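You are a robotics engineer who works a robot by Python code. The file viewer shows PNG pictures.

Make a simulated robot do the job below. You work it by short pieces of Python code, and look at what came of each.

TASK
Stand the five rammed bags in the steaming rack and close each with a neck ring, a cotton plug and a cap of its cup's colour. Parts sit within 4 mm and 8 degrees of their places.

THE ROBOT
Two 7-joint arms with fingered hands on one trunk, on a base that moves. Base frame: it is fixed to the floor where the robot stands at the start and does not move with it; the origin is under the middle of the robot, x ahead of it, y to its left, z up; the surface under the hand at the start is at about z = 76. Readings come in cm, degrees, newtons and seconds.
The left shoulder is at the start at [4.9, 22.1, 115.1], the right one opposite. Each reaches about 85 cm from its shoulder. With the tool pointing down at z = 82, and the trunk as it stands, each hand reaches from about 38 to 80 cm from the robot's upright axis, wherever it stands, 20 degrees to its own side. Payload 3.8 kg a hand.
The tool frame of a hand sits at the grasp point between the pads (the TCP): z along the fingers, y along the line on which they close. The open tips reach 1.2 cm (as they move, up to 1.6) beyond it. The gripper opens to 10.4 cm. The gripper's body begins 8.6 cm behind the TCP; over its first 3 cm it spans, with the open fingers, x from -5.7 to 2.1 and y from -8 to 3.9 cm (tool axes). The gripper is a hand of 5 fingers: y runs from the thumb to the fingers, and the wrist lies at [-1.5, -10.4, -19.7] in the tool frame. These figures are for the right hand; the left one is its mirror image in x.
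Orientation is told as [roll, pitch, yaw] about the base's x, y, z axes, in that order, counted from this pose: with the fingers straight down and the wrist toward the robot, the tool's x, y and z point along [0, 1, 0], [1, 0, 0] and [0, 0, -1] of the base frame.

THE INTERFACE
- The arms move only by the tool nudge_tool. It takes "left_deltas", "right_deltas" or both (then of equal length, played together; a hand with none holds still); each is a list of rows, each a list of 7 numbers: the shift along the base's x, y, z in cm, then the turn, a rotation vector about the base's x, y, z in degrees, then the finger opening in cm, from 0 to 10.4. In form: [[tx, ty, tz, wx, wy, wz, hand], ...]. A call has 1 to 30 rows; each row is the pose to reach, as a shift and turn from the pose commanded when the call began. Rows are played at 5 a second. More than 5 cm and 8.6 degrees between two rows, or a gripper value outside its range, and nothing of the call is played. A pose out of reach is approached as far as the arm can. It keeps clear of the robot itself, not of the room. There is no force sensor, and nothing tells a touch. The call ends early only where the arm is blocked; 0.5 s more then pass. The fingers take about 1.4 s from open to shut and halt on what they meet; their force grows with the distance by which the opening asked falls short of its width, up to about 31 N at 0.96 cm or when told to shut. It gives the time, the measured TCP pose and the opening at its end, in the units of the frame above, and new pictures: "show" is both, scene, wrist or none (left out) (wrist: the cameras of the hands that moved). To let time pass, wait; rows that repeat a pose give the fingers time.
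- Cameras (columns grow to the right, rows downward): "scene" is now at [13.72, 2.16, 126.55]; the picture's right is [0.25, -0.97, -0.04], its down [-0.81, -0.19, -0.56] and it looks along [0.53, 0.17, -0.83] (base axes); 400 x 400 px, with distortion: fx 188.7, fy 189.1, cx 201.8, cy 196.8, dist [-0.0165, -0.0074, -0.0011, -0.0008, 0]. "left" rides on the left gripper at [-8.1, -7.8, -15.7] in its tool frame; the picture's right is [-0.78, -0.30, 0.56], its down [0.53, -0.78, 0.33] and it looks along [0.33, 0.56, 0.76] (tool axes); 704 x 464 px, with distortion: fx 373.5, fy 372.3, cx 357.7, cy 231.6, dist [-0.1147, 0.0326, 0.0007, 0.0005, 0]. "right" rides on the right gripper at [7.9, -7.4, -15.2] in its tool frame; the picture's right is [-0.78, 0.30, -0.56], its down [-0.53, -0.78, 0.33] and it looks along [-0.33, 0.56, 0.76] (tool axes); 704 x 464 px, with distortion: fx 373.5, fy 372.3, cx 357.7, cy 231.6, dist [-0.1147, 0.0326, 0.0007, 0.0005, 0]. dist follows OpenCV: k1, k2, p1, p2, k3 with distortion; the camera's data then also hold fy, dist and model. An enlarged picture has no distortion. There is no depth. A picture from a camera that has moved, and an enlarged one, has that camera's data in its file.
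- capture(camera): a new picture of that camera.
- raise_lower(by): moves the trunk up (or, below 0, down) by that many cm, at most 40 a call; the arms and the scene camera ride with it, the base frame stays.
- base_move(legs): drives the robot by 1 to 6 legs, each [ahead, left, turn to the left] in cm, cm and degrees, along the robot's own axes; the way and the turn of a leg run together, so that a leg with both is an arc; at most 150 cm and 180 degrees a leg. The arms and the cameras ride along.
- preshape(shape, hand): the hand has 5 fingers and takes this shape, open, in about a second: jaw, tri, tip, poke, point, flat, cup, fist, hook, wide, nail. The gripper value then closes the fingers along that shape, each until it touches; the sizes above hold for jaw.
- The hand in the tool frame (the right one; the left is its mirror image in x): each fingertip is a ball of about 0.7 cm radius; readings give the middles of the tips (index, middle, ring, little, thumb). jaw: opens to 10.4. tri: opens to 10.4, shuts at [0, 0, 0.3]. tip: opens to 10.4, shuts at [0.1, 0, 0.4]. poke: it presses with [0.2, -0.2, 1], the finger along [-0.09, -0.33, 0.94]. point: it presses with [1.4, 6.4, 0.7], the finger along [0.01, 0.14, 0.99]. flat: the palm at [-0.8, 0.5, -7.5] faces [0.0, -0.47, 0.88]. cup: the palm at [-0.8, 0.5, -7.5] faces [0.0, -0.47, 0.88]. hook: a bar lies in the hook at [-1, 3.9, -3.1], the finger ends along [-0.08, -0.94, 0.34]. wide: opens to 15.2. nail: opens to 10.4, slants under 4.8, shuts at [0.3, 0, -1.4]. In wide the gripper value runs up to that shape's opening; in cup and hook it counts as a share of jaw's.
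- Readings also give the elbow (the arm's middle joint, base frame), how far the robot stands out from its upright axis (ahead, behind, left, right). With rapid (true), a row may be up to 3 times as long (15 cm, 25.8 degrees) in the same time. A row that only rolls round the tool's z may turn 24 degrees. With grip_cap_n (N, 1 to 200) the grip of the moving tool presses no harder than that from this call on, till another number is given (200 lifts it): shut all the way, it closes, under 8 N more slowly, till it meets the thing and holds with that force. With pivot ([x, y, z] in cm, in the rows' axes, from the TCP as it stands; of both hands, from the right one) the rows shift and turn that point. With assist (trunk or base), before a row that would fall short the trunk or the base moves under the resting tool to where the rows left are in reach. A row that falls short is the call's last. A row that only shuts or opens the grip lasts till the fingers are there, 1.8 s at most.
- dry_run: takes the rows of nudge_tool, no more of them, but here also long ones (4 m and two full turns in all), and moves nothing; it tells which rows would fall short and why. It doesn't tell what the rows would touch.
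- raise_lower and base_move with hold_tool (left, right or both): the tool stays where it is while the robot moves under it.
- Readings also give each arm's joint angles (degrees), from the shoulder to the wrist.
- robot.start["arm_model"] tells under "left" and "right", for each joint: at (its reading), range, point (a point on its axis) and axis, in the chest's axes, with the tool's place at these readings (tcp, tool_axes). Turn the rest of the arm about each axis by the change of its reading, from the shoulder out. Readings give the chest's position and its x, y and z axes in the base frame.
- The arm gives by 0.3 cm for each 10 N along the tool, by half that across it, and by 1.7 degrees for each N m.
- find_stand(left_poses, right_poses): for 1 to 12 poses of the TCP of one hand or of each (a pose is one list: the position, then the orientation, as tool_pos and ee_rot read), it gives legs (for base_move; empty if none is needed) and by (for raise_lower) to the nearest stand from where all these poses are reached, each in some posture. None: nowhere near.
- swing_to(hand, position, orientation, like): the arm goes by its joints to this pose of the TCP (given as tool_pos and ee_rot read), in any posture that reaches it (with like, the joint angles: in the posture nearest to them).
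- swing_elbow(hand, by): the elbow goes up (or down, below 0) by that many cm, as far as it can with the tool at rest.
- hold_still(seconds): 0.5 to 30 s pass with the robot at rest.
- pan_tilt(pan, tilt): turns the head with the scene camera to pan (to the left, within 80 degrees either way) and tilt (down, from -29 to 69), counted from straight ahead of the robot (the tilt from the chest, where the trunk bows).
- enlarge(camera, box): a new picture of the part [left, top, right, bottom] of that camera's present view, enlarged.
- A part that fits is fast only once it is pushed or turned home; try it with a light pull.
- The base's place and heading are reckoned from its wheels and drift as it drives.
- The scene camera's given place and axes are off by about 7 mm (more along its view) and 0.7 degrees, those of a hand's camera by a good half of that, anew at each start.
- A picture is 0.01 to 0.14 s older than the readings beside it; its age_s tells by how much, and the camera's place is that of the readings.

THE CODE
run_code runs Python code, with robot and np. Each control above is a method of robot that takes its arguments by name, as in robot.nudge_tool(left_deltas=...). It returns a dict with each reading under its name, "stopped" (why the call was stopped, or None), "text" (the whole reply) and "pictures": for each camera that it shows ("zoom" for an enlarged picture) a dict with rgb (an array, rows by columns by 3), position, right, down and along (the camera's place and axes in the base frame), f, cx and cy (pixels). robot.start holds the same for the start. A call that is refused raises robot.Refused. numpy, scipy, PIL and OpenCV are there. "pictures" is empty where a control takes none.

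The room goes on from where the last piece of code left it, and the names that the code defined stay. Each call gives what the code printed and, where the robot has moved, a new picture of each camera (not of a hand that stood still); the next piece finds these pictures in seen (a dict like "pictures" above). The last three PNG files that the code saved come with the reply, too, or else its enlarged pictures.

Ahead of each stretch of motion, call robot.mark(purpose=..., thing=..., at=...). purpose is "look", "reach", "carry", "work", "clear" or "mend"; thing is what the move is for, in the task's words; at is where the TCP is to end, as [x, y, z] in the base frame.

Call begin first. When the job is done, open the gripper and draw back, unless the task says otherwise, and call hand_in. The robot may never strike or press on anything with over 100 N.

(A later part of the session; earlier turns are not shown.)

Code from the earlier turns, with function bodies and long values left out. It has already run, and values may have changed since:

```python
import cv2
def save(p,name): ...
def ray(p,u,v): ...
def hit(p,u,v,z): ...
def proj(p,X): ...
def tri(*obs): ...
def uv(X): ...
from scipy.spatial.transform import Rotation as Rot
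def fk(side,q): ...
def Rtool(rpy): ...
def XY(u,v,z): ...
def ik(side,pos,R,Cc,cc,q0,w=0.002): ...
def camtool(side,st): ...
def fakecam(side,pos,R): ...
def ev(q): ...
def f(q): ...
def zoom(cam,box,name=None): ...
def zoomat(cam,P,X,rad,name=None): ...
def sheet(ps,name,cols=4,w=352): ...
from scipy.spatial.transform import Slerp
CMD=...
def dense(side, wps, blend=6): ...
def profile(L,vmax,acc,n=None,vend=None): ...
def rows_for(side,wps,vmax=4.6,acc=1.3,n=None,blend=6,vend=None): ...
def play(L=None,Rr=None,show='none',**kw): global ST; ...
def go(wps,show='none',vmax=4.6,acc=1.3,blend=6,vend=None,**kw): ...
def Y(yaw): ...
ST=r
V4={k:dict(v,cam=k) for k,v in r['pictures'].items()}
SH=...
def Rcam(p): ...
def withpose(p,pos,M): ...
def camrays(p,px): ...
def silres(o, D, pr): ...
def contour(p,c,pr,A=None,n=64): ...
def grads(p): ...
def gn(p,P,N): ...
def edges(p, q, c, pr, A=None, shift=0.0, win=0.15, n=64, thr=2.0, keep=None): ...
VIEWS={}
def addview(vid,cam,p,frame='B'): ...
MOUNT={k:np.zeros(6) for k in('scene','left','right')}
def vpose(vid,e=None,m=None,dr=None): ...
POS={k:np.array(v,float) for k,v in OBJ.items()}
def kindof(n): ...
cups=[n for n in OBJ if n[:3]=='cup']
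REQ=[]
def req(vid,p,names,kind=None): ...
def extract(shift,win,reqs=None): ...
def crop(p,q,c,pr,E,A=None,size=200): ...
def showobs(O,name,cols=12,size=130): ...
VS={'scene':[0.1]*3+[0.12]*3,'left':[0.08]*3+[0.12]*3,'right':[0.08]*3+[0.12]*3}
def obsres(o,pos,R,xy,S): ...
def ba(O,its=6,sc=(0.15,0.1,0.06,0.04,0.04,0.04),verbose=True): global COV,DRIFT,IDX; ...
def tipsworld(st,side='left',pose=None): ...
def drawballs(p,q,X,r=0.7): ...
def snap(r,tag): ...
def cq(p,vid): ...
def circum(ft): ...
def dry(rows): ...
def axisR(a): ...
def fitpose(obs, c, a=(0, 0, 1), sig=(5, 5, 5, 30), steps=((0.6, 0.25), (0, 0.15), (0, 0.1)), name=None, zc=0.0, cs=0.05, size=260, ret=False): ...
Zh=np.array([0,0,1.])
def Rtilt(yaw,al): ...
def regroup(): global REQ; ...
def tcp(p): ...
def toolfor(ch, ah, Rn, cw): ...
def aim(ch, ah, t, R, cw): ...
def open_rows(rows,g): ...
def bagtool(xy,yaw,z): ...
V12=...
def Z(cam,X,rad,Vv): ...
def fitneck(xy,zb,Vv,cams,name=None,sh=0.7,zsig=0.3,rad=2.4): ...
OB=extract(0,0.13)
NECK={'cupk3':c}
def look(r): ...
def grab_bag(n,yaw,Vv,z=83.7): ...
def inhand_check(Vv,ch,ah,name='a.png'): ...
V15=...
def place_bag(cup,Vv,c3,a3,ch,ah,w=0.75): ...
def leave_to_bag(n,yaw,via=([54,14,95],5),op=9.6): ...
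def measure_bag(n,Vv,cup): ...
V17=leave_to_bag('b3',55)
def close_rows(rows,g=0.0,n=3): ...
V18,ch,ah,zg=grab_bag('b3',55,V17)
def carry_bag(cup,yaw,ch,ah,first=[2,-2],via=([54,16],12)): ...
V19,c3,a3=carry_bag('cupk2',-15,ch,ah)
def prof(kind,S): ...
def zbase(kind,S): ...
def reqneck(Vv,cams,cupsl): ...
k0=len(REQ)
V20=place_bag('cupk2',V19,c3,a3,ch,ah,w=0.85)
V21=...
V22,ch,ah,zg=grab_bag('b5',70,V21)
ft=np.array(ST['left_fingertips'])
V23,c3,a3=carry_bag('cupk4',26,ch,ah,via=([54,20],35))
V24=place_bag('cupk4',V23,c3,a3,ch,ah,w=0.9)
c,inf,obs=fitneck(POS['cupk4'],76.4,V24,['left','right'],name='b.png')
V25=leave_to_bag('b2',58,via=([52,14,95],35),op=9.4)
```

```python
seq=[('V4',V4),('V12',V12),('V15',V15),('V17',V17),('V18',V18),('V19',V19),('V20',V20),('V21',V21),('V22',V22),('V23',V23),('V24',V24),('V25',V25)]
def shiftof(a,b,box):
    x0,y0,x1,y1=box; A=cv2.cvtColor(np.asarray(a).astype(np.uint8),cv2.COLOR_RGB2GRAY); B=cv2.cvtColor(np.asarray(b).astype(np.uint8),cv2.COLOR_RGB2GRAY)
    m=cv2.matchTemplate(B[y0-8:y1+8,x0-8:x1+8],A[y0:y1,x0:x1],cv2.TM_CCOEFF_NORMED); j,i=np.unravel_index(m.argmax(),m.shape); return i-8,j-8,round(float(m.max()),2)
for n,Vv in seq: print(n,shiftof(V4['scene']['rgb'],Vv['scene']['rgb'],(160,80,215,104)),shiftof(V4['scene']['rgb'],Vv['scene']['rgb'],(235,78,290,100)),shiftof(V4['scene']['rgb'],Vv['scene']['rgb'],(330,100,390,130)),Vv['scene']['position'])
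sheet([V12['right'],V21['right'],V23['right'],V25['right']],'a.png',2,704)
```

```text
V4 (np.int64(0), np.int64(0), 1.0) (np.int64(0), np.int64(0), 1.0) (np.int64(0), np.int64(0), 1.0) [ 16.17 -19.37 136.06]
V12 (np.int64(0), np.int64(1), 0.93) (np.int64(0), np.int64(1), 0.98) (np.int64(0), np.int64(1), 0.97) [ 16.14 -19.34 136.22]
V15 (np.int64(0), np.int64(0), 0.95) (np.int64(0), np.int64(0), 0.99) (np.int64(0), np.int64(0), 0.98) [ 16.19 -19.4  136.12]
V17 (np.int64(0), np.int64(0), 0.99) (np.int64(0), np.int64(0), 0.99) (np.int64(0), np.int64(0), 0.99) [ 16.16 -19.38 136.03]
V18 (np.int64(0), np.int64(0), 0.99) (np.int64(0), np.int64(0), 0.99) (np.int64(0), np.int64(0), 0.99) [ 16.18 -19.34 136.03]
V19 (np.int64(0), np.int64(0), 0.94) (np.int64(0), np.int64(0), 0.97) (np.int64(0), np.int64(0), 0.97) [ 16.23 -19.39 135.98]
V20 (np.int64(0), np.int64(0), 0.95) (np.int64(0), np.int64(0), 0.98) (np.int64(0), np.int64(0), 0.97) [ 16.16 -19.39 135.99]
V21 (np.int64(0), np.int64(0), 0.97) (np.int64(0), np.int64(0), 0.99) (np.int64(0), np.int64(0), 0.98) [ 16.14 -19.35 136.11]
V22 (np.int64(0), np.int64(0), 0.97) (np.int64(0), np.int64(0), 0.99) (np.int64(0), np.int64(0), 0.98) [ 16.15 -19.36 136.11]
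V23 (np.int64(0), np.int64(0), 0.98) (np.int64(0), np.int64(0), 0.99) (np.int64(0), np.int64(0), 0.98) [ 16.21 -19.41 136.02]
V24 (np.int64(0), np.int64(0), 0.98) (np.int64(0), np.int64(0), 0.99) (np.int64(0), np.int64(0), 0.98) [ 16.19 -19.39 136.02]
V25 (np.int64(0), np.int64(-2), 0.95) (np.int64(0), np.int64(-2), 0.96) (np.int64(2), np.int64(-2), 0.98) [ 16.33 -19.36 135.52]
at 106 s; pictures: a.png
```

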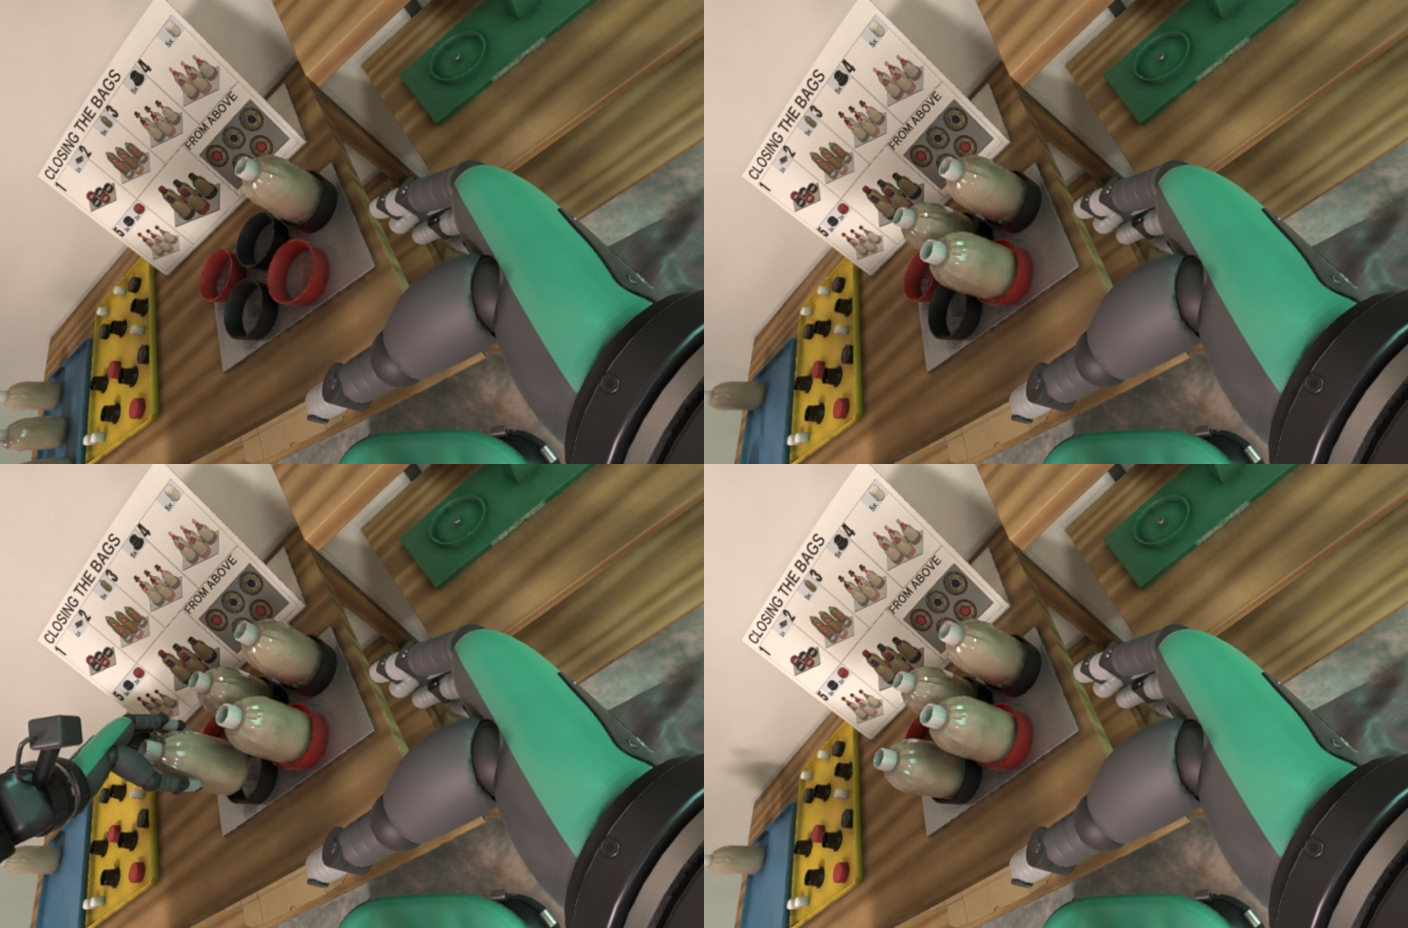

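```python
V26,ch,ah,zg=grab_bag('b2',58,V25); print(ch,ah)
ft=np.array(ST['left_fingertips'])
assert 7.2<ft[0,1]-ft[4,1]<8.8
ch[1]=(ft[0,1]+ft[4,1])/2
V27,c3,a3=carry_bag('cupr1',-10,ch,ah,via=([53,18],22))
```

```text
t 109.8 L [42.64, 57.86, 83.89] [0.1, 0.2, 58.0] gap 5.8 dev [-0.   -0.21 -0.03] [-0.12  0.19 -0.  ] stopped None
[[-0.65, 4.13, 0.43], [1.03, 4.15, 0.41], [2.87, 3.56, -0.02], [4.32, 3.58, -1.18], [-0.1, -3.8, 0.32]]
tcp err [-0.04 -0.14  0.15]
[0.42 0.07 7.59] [ 0. -0. -1.]
23 every row is in reach
t 114.9 L [56.7, -19.17, 88.19] [0.0, 0.0, -9.8] gap 5.63 dev [ 0.05 -0.19  0.06] [-0.16 -0.16  0.2 ] stopped None
[[-0.62, 3.98, 0.41], [1.03, 4.15, 0.41], [2.74, 3.49, 0.08], [4.32, 3.58, -1.18], [0.1, -3.8, 0.28]] [64.8, 30.7, -84.2, 100.1, 30.8, -68.2, 66.9] [32.21, 13.81, 111.39]
pred [ 57.1  -18.76  80.42] in hand [0.34 0.11 7.51] [ 0.01 -0.01 -1.  ] axis [-0.01  0.01  1.  ] [ 57.03 -18.83  80.5 ] [ 56.86 -18.83]
at 115 s; pictures: scene, left, a.png
```

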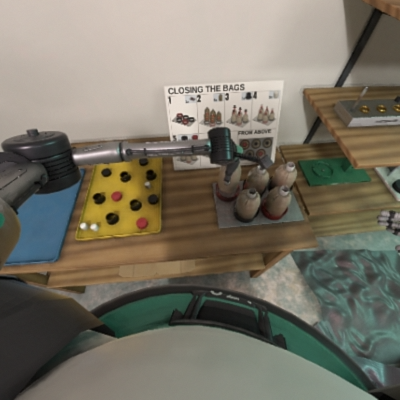

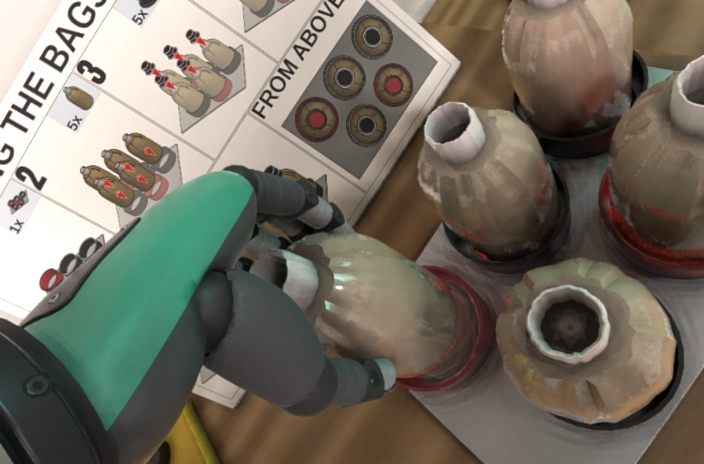

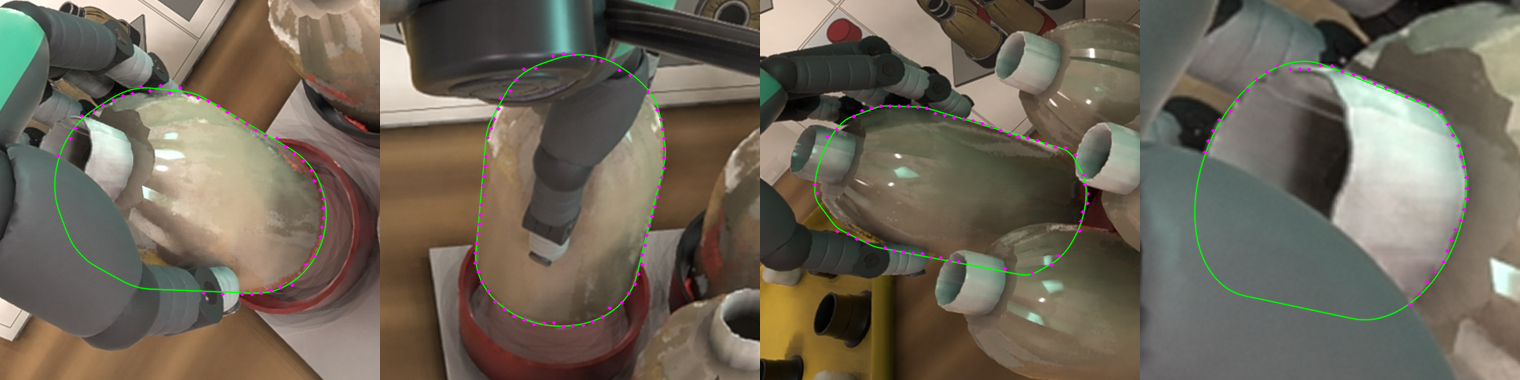

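```python
reqneck(V27,['left','right','scene'],['cupk2','cupk4']); reqneck(V27,['right','scene'],['cupk3','cupr5'])
zin=zoom('left',[505,280,630,366],'c.png')
V28=place_bag('cupr1',V27,c3,a3,ch,ah,w=0.85)
c,inf,obs=fitneck(POS['cupr1'],76.4,V28,['left','right'],name='b.png'); print(c,c[:2]-POS['cupr1'])
```

```text
t 116.5 L [56.53, -19.14, 84.12] [0.4, 0.6, -9.9] gap 5.65 dev [-0.   -0.1   0.01] [-0.03 -0.11  0.1 ] stopped None
bottom [ 56.86 -18.97  76.46] [-0.01 -0.15] [0. 0. 1.]
[ 56.83 -18.99  76.45] [-0.03 -0.16]
at 117 s; pictures: scene, left, c.png, a.png, b.png
```

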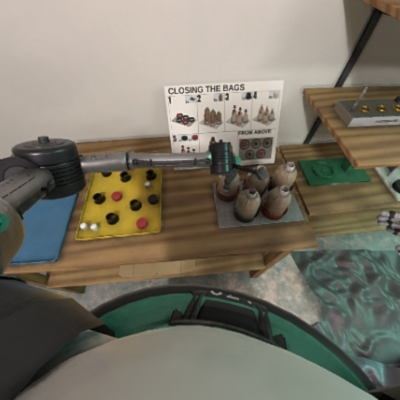

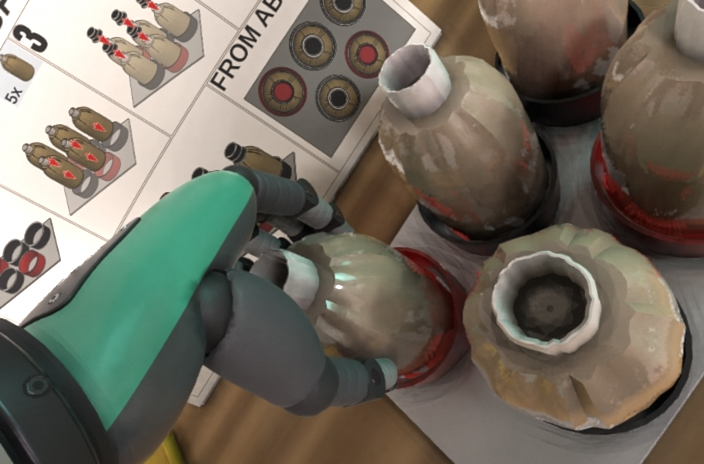

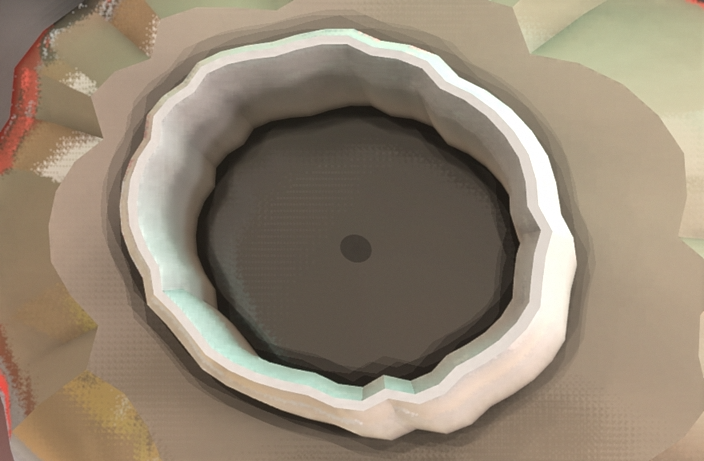

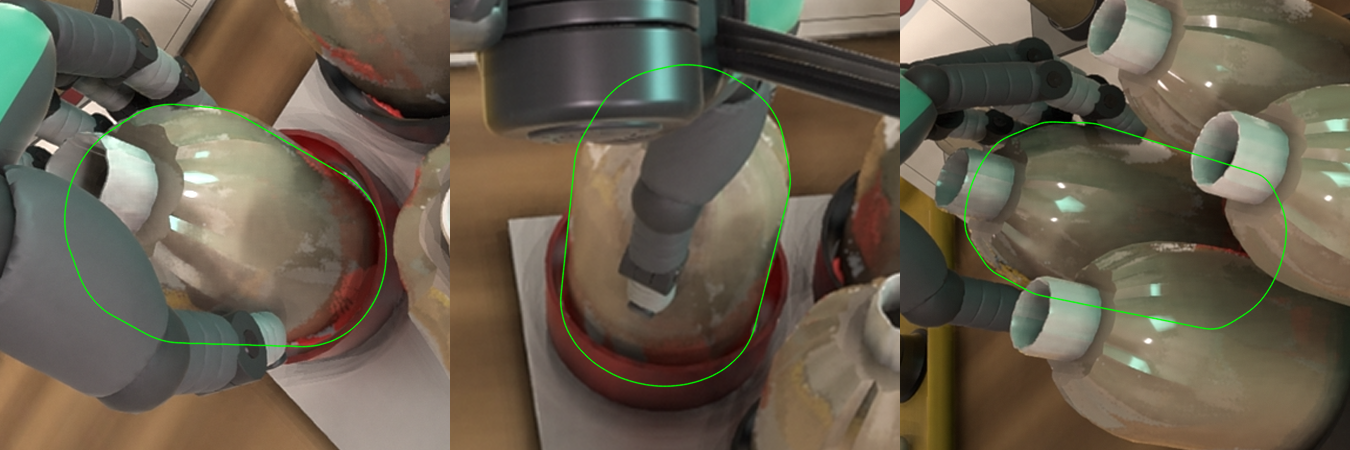

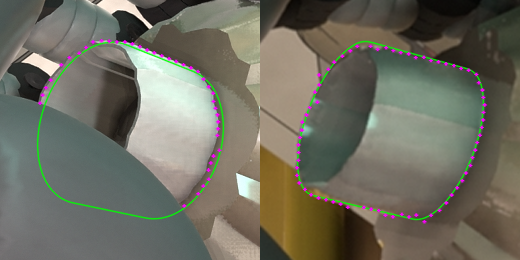

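```python
p0=CMD['left'][0].copy(); R0_=CMD['left'][1]; hv=np.r_[POS['ring1'],83.5]; YW=20
robot.mark(purpose='clear',thing='rammed bag',at=(p0+[0,0,9]).tolist())
play([[0,0,0,0,0,0,9.6]])
rows=rows_for('left',[(p0+[0,0,10],R0_,9.6,3),(hv+[0,-8,8],Y(YW-5),10.4,12),(hv,Y(YW),10.4)],vmax=4.6,acc=1.3)
robot.mark(purpose='reach',thing='neck ring',at=[*POS['ring1'],78.1])
if dry(rows):
    r=play(rows); r=robot.preshape(shape='tri',hand='left'); ST=r; CMD['left'][2]=10.4; V29=look(r)
    c,inf,obs=fitneck(POS['cupr1'],76.4,V29,['scene','right']); print(c,c[:2]-POS['cupr1']); NECK['cupr1']=c
    reqneck(V29,['scene','right'],cups)
    for n in('ring1','ring2','capK2','plugB','plugC','capK3','ring4'):
        z=Z('left',np.r_[POS[n],77.4],2.8,V29)
        if z is not None and n in('ring1','ring2','capK2','plugC'): req(z['vid'],z,[n])
    z=Z('left',np.r_[POS['ring1'],77.4],2.8,V29); save(z,'a.png')
    z=zoom('scene',[76,178,162,244]); req(V29['scene']['vid'],z,['plugD','plugE','ring5','capR2'])
    OB+=extract(0.3,0.15,REQ[k0:]); ba(OB,4,verbose=False); OB=extract(0,0.12); ba(OB,4,sc=(0.06,0.05,0.04),verbose=False); showobs(OB[-44:],'b.png',11,140)
    print(MOUNT,{s:round(float(v),2) for s,v in SH.items()}); print({c:(POS['n'+c],POS['n'+c]-POS[c]) for c in cups})
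```

```text
t 118.2 L [56.56, -19.21, 84.11] [0.4, 0.7, -9.9] gap 9.63 dev [ 0.03 -0.17 -0.  ] [-0.01 -0.01  0.1 ] stopped None
15 every row is in reach
t 121.6 L [54.91, 21.77, 83.4] [0.1, 0.0, 19.7] gap 10.15 dev [-0.21 -0.07 -0.1 ] [ 0.09  0.03 -0.3 ] stopped None
[ 56.78 -18.96  76.39] [-0.08 -0.13]
{'scene': array([-0.35,  0.05, -0.4 , -0.27, -0.19, -0.3 ]), 'left': array([ 0.37, -0.01, -0.08,  0.02,  0.06,  0.17]), 'right': array([-0.24,  0.23, -1.29, -0.14, -0.42, -0.49])} {'zt': 76.32, 'zr': 76.55, 'zb': 76.29, 'pr': 0.97, 'ph': 2.53, 'pc': 0.34, 'cr': 1.86, 'ch': 1.45, 'rf': 2.11, 'rhf': 0.16, 'r1': 1.61, 'r2': 1.53, 'rh': 2.42, 'ur': 4.19, 'uh': 3.01, 'nr': 1.28, 'n0': 11.43, 'n1': 13.06, 'bR': 3.57, 'bs': 8.54, 'bb': 0.66, 'bt': 2.52, 'bm': 2.92, 'zq': 76.44}
{'cupr1': (array([ 56.69, -18.92]), array([-0.1 , -0.07])), 'cupk2': (array([ 59.75, -28.49]), array([-0.08, -0.13])), 'cupk3': (array([ 62.96, -37.77]), array([0.07, 0.1 ])), 'cupk4': (array([ 49.77, -26.25]), array([-0.03,  0.11])), 'cupr5': (array([ 52.69, -35.69]), array([-0.15,  0.12]))}
at 122 s; pictures: scene, left, a.png, b.png
```

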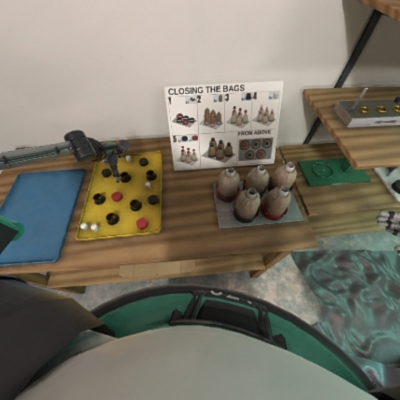

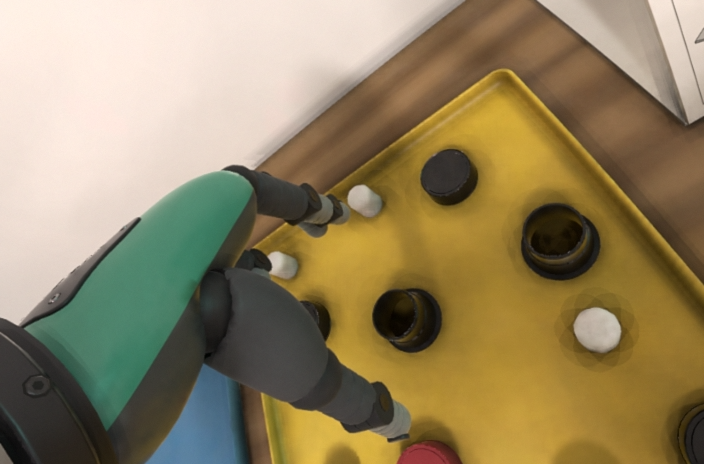

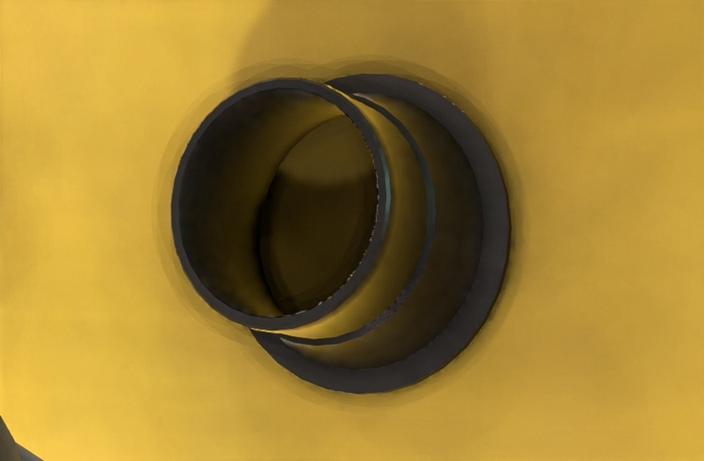

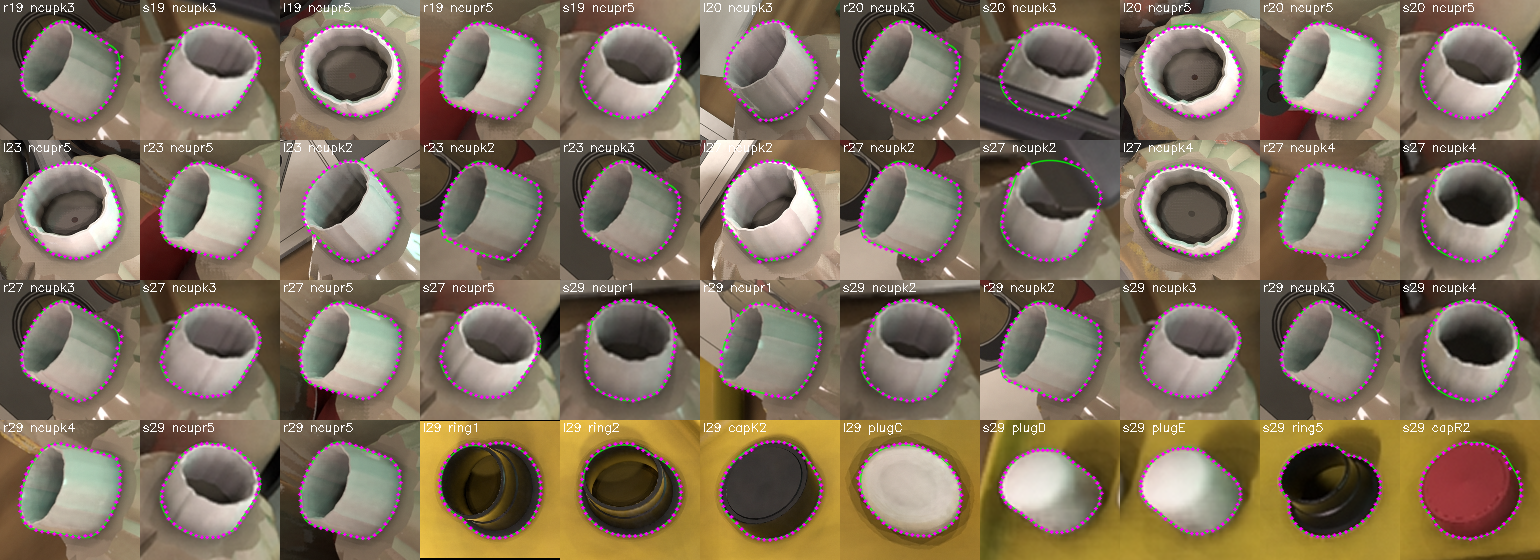

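```python
z=Z('left',np.r_[POS['ring1'],77.4],2.8,V29); q=cq(z,z['vid']); c0_=np.r_[POS['ring1'],SH['zt']]
def rz(px_list,zz): return [round(float(np.linalg.norm((hit(q,u,v,SH['zt']+zz)-c0_)[:2])),2) for u,v in px_list]
print('top outer',rz([(171,205),(390,205),(285,77),(275,330)],2.42),'inner',rz([(181,205),(378,205),(290,88),(275,318)],2.42))
for zz in(1.2,1.3,1.4,1.5): print('step',zz,rz([(436,210),(405,297),(330,345),(395,125)],zz))
print('flange in',rz([(482,220),(440,325),(365,369),(430,118)],0.2))
```

```text
top outer [1.5, 1.63, 1.59, 1.56] inner [1.34, 1.47, 1.45, 1.42]
step 1.2 [1.68, 1.63, 1.63, 1.6]
step 1.3 [1.73, 1.67, 1.65, 1.62]
step 1.4 [1.77, 1.71, 1.67, 1.64]
step 1.5 [1.82, 1.76, 1.69, 1.66]
flange in [1.88, 1.8, 1.84, 1.84]
at 122 s; pictures: 323_zoom.png
```

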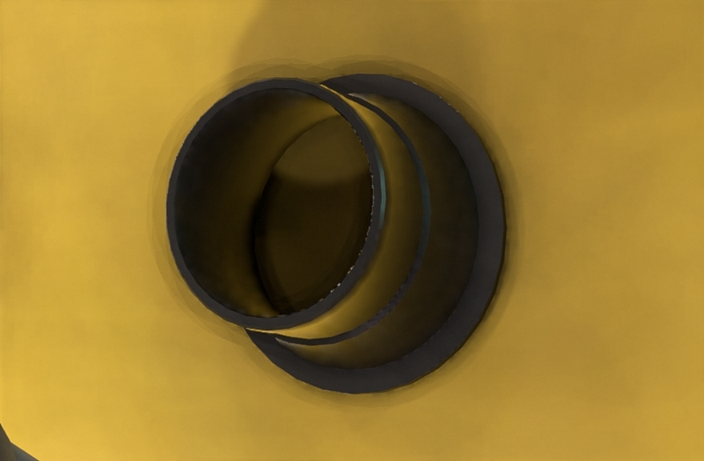

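```python
PR_={'ring':np.array([(2.11,0),(2.11,0.17),(1.82,0.2),(1.63,1.2),(1.545,1.23),(1.545,2.42)]),'plug':prof('plug',SH),'cap':prof('cap',SH)}
GZ={'ring':2.08,'plug':2.2,'cap':1.35}; OPEN={'ring':4.9,'plug':3.6,'cap':5.4}; HT={'ring':2.42,'plug':2.53,'cap':1.45}
THING={'ring':'neck ring','plug':'cotton plug','cap':'cap'}
def ptool(n,yaw): return np.r_[POS[n],SH['zt']+GZ[kindof(n)]]-0.1*Y(yaw)[:,1]
def held_fit(kind,Vv,c,a,cams,sig=(0.4,0.4,0.3,4),name='a.png',steps=((0.4,0.15),(0,0.1),(0,0.07))):
    obs=[]
    for cam in cams:
        z=Z(cam,np.array(c)+np.array(a)*HT[kind]/2,2.7,Vv)
        if z is not None: obs.append((z,cq(z,z['vid']),PR_[kind]))
    c,a,inf=fitpose(obs,c,a,sig=sig,steps=steps,name=name,zc=HT[kind]/2,cs=0.03,size=400); inf['obs']=obs
    return c,a,inf
def after_pick(r,n):
    kind=kindof(n); Vn=look(r); t,R=tcp(Vn['left']); cc_,rad=circum(r['left_fingertips'])
    print('tips',np.array(r['left_fingertips'])[[0,1,4]].tolist(),'centre',cc_,'r',round(rad-0.7,2))
    c0=t+R@np.r_[cc_,0]; c0[2]=SH['zt']
    c,a,inf=held_fit(kind,Vn,c0,Zh,['left','scene'],sig=(0.3,0.3,0.1,3))
    ch=R.T@(c-t); ah=R.T@a; print('moved',c-np.r_[POS[n],SH['zt']],'axis',a,'in hand',ch,ah,inf['med'])
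    return Vn,ch,ah
t,R=tcp(V29['left']); tg=ptool('ring1',YW); cm=tg+(CMD['left'][0]-t); print(CMD['left'][0]-t)
robot.mark(purpose='reach',thing='neck ring',at=tg.tolist())
rows=rows_for('left',[(cm+[0,0,2.2],Y(YW),5.0,0.5),(cm,Y(YW),4.8)],vmax=1.2,acc=0.6,vend=0.3)
r=play(close_rows(rows,n=2),show='both',grip_cap_n=8); V30,ch,ah=after_pick(r,'ring1'); print(tcp(V30['left'])[0]-tg)
```

```text
[-0.04  0.27  0.04]
t 126.2 L [55.04, 21.83, 78.55] [0.1, -0.1, 19.7] gap 2.53 dev [ 0.07 -0.17  0.11] [ 0.13 -0.06 -0.3 ] stopped None
tips [[-0.81, 1.97, 0.42], [0.82, 1.77, 0.4], [-0.01, -2.11, 0.3]] centre [-0.23 -0.03] r 1.39
moved [-0.19 -0.07  0.12] axis [0.01 0.01 1.  ] in hand [-0.08 -0.12  2.04] [ 0.01  0.01 -1.  ] 0.026
[-0.02  0.07  0.09]
at 126 s; pictures: scene, left, a.png
```

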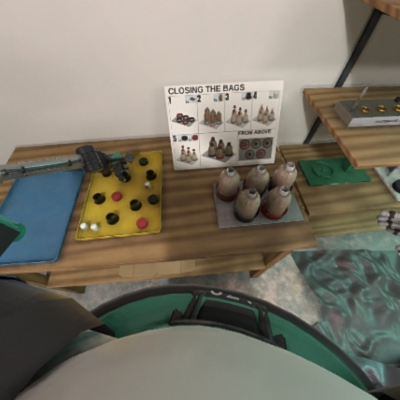

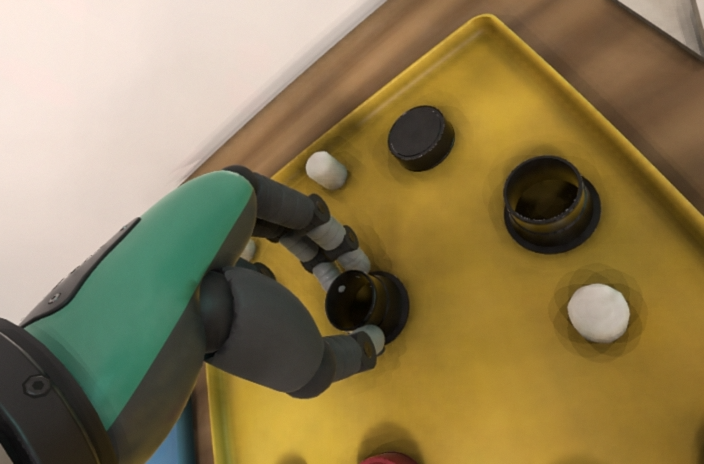

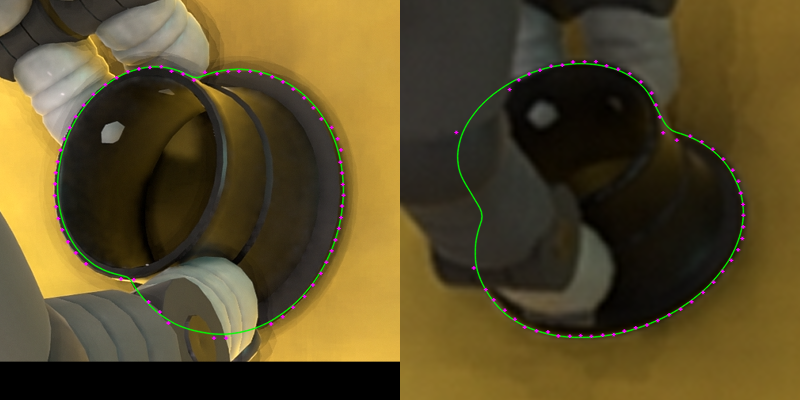

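```python
ZS=SH['zq']+SH['n0']; ZN=SH['zq']+SH['n1']; print(ZS,ZN)
PR_['neck']=np.array([(SH['nr'],0),(SH['nr'],SH['n1']-SH['n0'])]); HT['neck']=SH['n1']-SH['n0']
LM={c:('neck',np.r_[POS['n'+c],ZS]) for c in cups}
def refine(Vv,cam,skip=(),show=None):
    obs=[]; vid=Vv[cam]['vid']
    for cup,(kind,c) in LM.items():
        if cup in skip: continue
        z=Z(cam,c+[0,0,HT[kind]/2],2.6,Vv)
        if z is not None: obs.append((z,c,PR_[kind]))
    if not obs: return []
    sg=np.array(VS[cam])*0.7; e=np.zeros(6)
    for win in(0.14,0.08):
        pos,R=vpose(vid,e=e); Es=[edges(z,withpose(z,pos,R),c,pr,win=win,n=48) for z,c,pr in obs]; Ds=[camrays(o[0],E) if len(E) else np.zeros((0,3)) for o,E in zip(obs,Es)]
        def res(e):
            pos,R=vpose(vid,e=e); return np.concatenate([silres(pos-o[1],D@R.T,o[2]) for o,D in zip(obs,Ds)])
        for k in(0.08,0.05,0.03,0.03):
            r0=res(e); J=np.array([(res(e+d)-r0)/1e-3 for d in np.eye(6)*1e-3]).T; w=1/(1+(r0/k)**2)/0.12**2
            e=e-np.linalg.solve(J.T@(J*w[:,None])+np.diag(1/sg**2),J.T@(w*r0)+e/sg**2)
    VIEWS[vid]['e']=e; pos,R=vpose(vid); print(cam,'e',e,end=' | ')
    return [crop(z,withpose(z,pos,R),c,pr,E,size=130) for (z,c,pr),E in zip(obs,Es)]
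def tcpc(Vv):
    # tool pose from the left camera's reading
    return tcp(Vv['left'])
def hover_measure(kind,cup,Vv,ch,ah,cams=('left','right','scene')):
    ims=[]
    for cam in cams: ims+=refine(Vv,cam,skip=(cup,) if cam!='right' else ())
    print(); sheet(ims,'b.png',7,130)
    t,R=tcp(Vv['left']); cp=t+R@ch
    c,a,inf=held_fit(kind,Vv,cp,R@ah,cams,sig=(0.3,0.3,0.3,4))
    print('pred',cp,'fit',c,'axis',a,'target',LM[cup][1],'off',(c-LM[cup][1]),'in hand',R.T@(c-t),R.T@a,inf['med'],inf['sd'])
    return c,a,inf
def carry_part(kind,cup,yaw,ch,ah,zb,zclear=93.0):
    p0=CMD['left'][0].copy(); R0_=CMD['left'][1]; hv,Rh=toolfor(ch,ah,Y(yaw),np.r_[LM[cup][1][:2],zb]); hv=hv+OFF
    robot.mark(purpose='carry',thing=THING[kind],at=(hv-[0,0,2]).tolist())
    zt_=zclear+ch[2]; d=hv[:2]-p0[:2]; L_=np.linalg.norm(d); d/=L_
    # over the rack's near edge the part is already at its clear height
    s1=max(0.25*L_,min(L_-8,(-6-p0[1])/d[1])); Rm=Slerp([0,1],Rot.from_matrix([R0_,Rh]))([s1/L_])[0].as_matrix()
    rows=rows_for('left',[(p0+[0,0,5],R0_,0,4),(np.r_[p0[:2]+d*s1*0.8,zt_+0.3],Rm,0,10),(np.r_[hv[:2],zt_],Rh,0,2.5),(hv,Rh,0)],vmax=4.4,acc=1.1,vend=0.4)
    if not dry(rows): raise RuntimeError
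    r=play(rows,show='both'); print(np.array(r['left_fingertips'])[[0,1,4]].tolist(),r['left_joint angles']); return look(r)
OFF=np.array([0.0,0.2,0.0])
V31=carry_part('ring','cupk3',-25,ch,ah,ZN+0.6,zclear=92.5)
c,a,inf=hover_measure('ring','cupk3',V31,ch,ah)
```

```text
87.86545325981324 89.49885586743937
20 every row is in reach
t 130.7 L [63.16, -37.69, 92.21] [0.2, -1.0, -24.9] gap 2.44 dev [ 0.09 -0.15  0.07] [-0.24 -0.16  0.1 ] stopped None
[[-0.79, 1.89, 0.45], [0.82, 1.77, 0.4], [-0.01, -2.11, 0.3]] [75.8, -5.0, -86.8, 57.6, 45.7, -56.2, 47.2]
right e [-0.01  0.01  0.   -0.   -0.02 -0.02] | scene e [-0.02  0.   -0.   -0.01 -0.03 -0.01] | 
pred [ 63.19 -37.72  90.  ] fit [ 63.1  -37.73  89.99] axis [0.   0.01 1.  ] target [ 62.96 -37.77  87.87] off [0.14 0.03 2.13] in hand [-0.13 -0.19  2.05] [ 0.02  0.01 -1.  ] 0.027 [0.02 0.01 0.02 0.6  0.72]
at 131 s; pictures: scene, left, b.png, a.png
```

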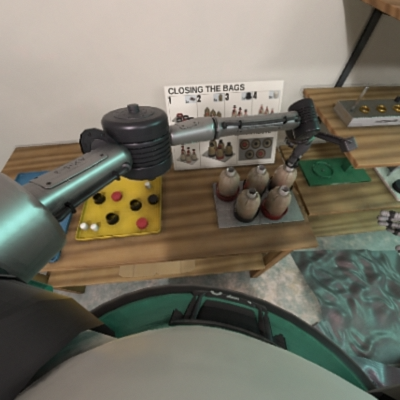

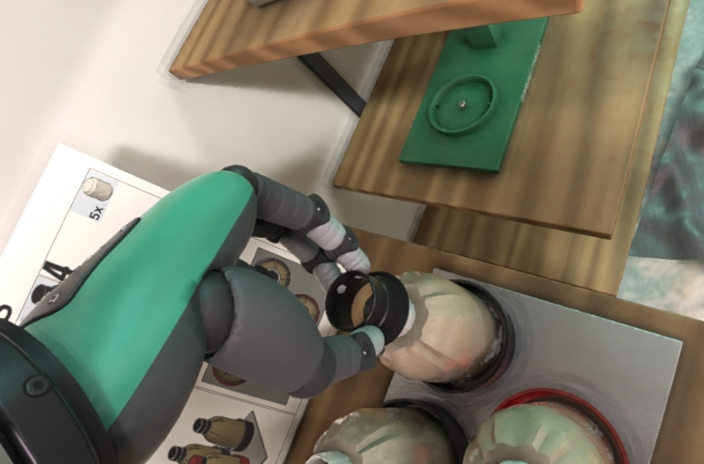

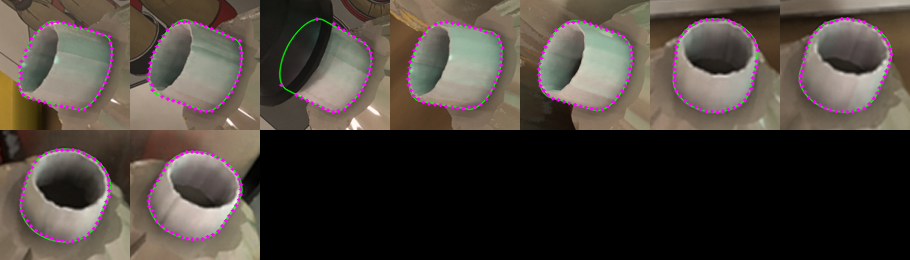

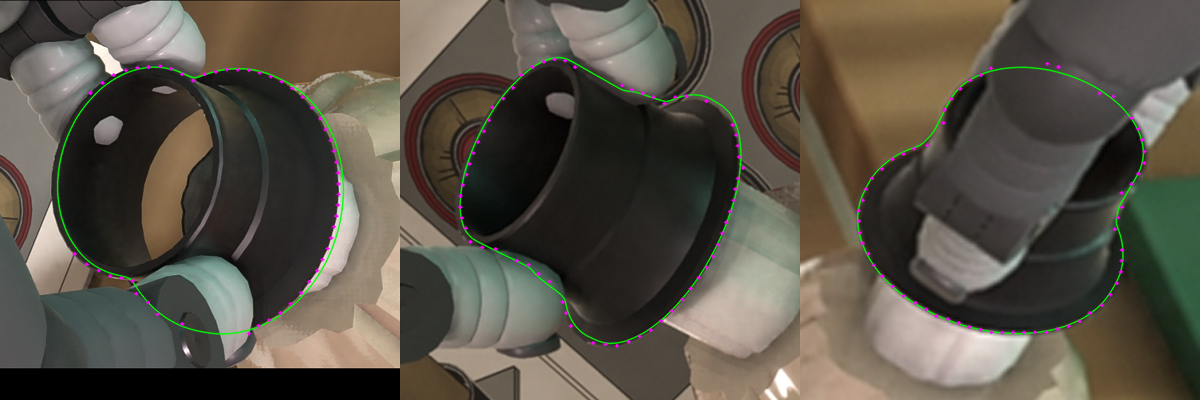

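```python
def insert(kind,cup,Vv,c,a,zend,zentry,level=0.6,cams=('left','right','scene')):
    t,R=tcp(Vv['left']); ch=R.T@(c-t); ah=R.T@a; al=level*a+(1-level)*Zh; al/=np.linalg.norm(al)
    xy=LM[cup][1][:2]
    p1,R1=aim(ch,R.T@al,t,R,np.r_[xy,zentry]); p2,R2=aim(ch,R.T@al,t,R,np.r_[xy,zend])
    robot.mark(purpose='carry',thing=THING[kind],at=p2.tolist())
    d1=np.r_[p1-CMD['left'][0],Rot.from_matrix(R1@CMD['left'][1].T).as_rotvec(degrees=True),0]; d2=d1.copy(); d2[:3]=p2-CMD['left'][0]
    n=max(2,int(np.ceil((zentry-zend)/0.5)))
    rows=[d1]+[d1+(d2-d1)*k/n for k in range(1,n+1)]
    r=play(rows,show='both'); Vn=look(r); t,R=tcp(Vn['left']); print('tool vs aim',t-(p2-CMD0[0]) if False else '',np.array(r['left_fingertips'])[[0,1,4]].tolist())
    c2,a2,inf=held_fit(kind,Vn,t+R@ch,R@ah,cams,sig=(0.3,0.3,0.5,4),steps=((0.5,0.15),(0,0.1),(0,0.07)))
    print('pred',t+R@ch,'fit',c2,'axis',a2,'off',c2-LM[cup][1],'slip',R.T@(c2-t)-ch,inf['med'])
    return Vn,c2,a2
V32,c2,a2=insert('ring','cupk3',V31,c,a,ZS-0.15,ZN+0.25)
```

```text
t 132.2 L [63.05, -37.87, 90.1] [0.6, -0.8, -24.9] gap 2.44 dev [ 0.12 -0.28  0.23] [-0.23 -0.1   0.11] stopped None
tool vs aim  [[-0.79, 1.89, 0.45], [0.82, 1.77, 0.4], [-0.01, -2.11, 0.3]]
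pose moved left [-0.04  0.    0.  ]
pose moved scene [-0.03  0.01  0.  ]
pred [ 62.78 -37.75  87.94] fit [ 62.85 -37.73  87.88] axis [ 0.01 -0.03  1.  ] off [-0.11  0.03  0.02] slip [0.04 0.05 0.06] 0.025
at 132 s; pictures: scene, left, a.png
```

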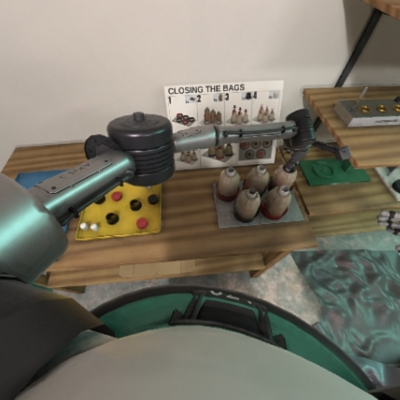

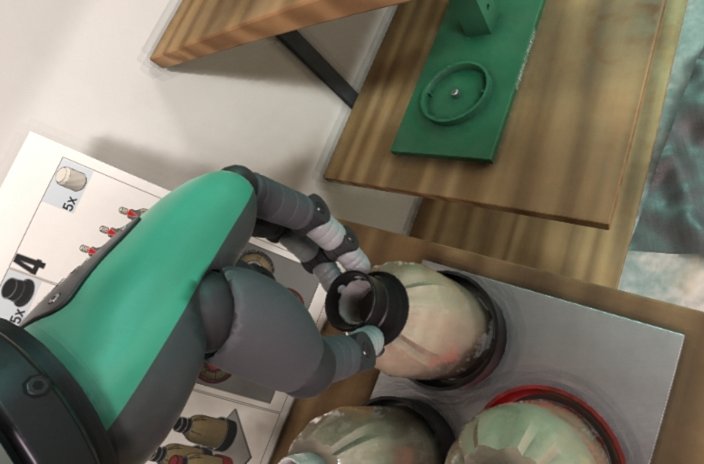

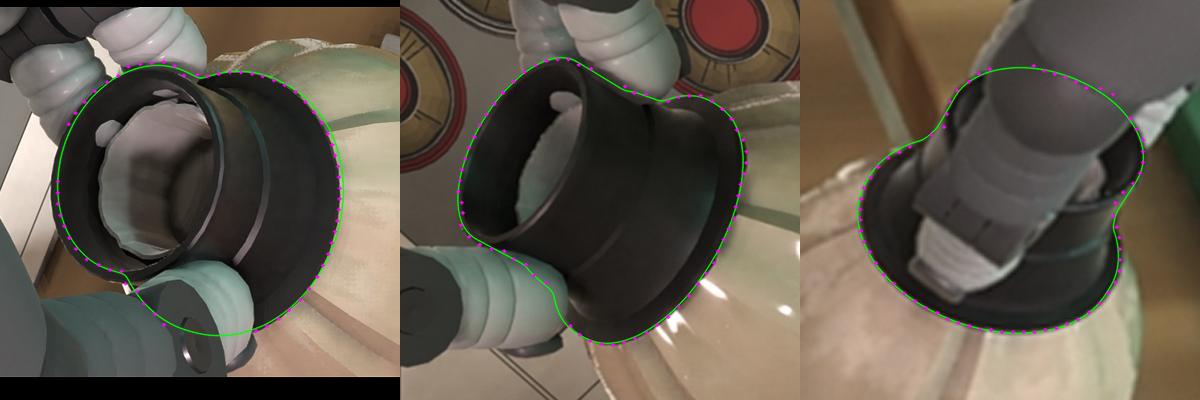

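```python
robot.mark(purpose='work',thing='neck ring',at=(CMD['left'][0]-[0,0,0.35]).tolist())
t0_,R=tcp(V32['left']); chs=R.T@(c2-t0_)
r=play([[0,0,-0.2,0,0,0,0],[0,0,-0.4,0,0,0,0]],show='both'); V33=look(r); t,R=tcp(V33['left'])
c3,a3,inf=held_fit('ring',V33,c2,a2,('left','right','scene'),name='a.png'); print('press: tool',t-t0_,'ring',c3-c2,a3,np.array(r['left_fingertips'])[[0,1,4]].tolist())
zb0=Z('right',np.r_[LM['cupk3'][1][:2],86],5,V33)
r=play([[0,0,0.5,0,0,0,0],[0,0,1.0,0,0,0,0]],show='both'); V34=look(r); t,R=tcp(V34['left'])
c4,a4,inf=held_fit('ring',V34,c2+[0,0,0.3],a2,('left','right','scene'),name='b.png'); print('pull: tool',t-t0_,'ring',c4-c2,a4,np.array(r['left_fingertips'])[[0,1,4]].tolist())
zb1=Z('right',np.r_[LM['cupk3'][1][:2],86],5,V34); sheet([zb0,zb1],'c.png',2,704)
```

```text
t 132.8 L [62.95, -37.71, 89.97] [0.7, -1.0, -25.0] gap 2.48 dev [ 0.02 -0.12  0.5 ] [-0.22 -0.33  0.01] stopped None
press: tool [ 0.12 -0.13 -0.14] ring [ 0.13 -0.08 -0.06] [-0.02  0.01  1.  ] [[-0.79, 1.89, 0.45], [0.82, 1.77, 0.4], [-0.01, -2.11, 0.3]]
t 133.7 L [62.91, -37.72, 90.43] [0.7, -0.6, -24.9] gap 2.44 dev [-0.02 -0.13 -0.04] [-0.05  0.04  0.11] stopped None
pull: tool [-0.02  0.02  0.33] ring [-0.06  0.04  0.45] [0.01 0.01 1.  ] [[-0.79, 1.89, 0.45], [0.82, 1.77, 0.4], [-0.01, -2.11, 0.3]]
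at 134 s; pictures: scene, left, a.png, b.png, c.png
```

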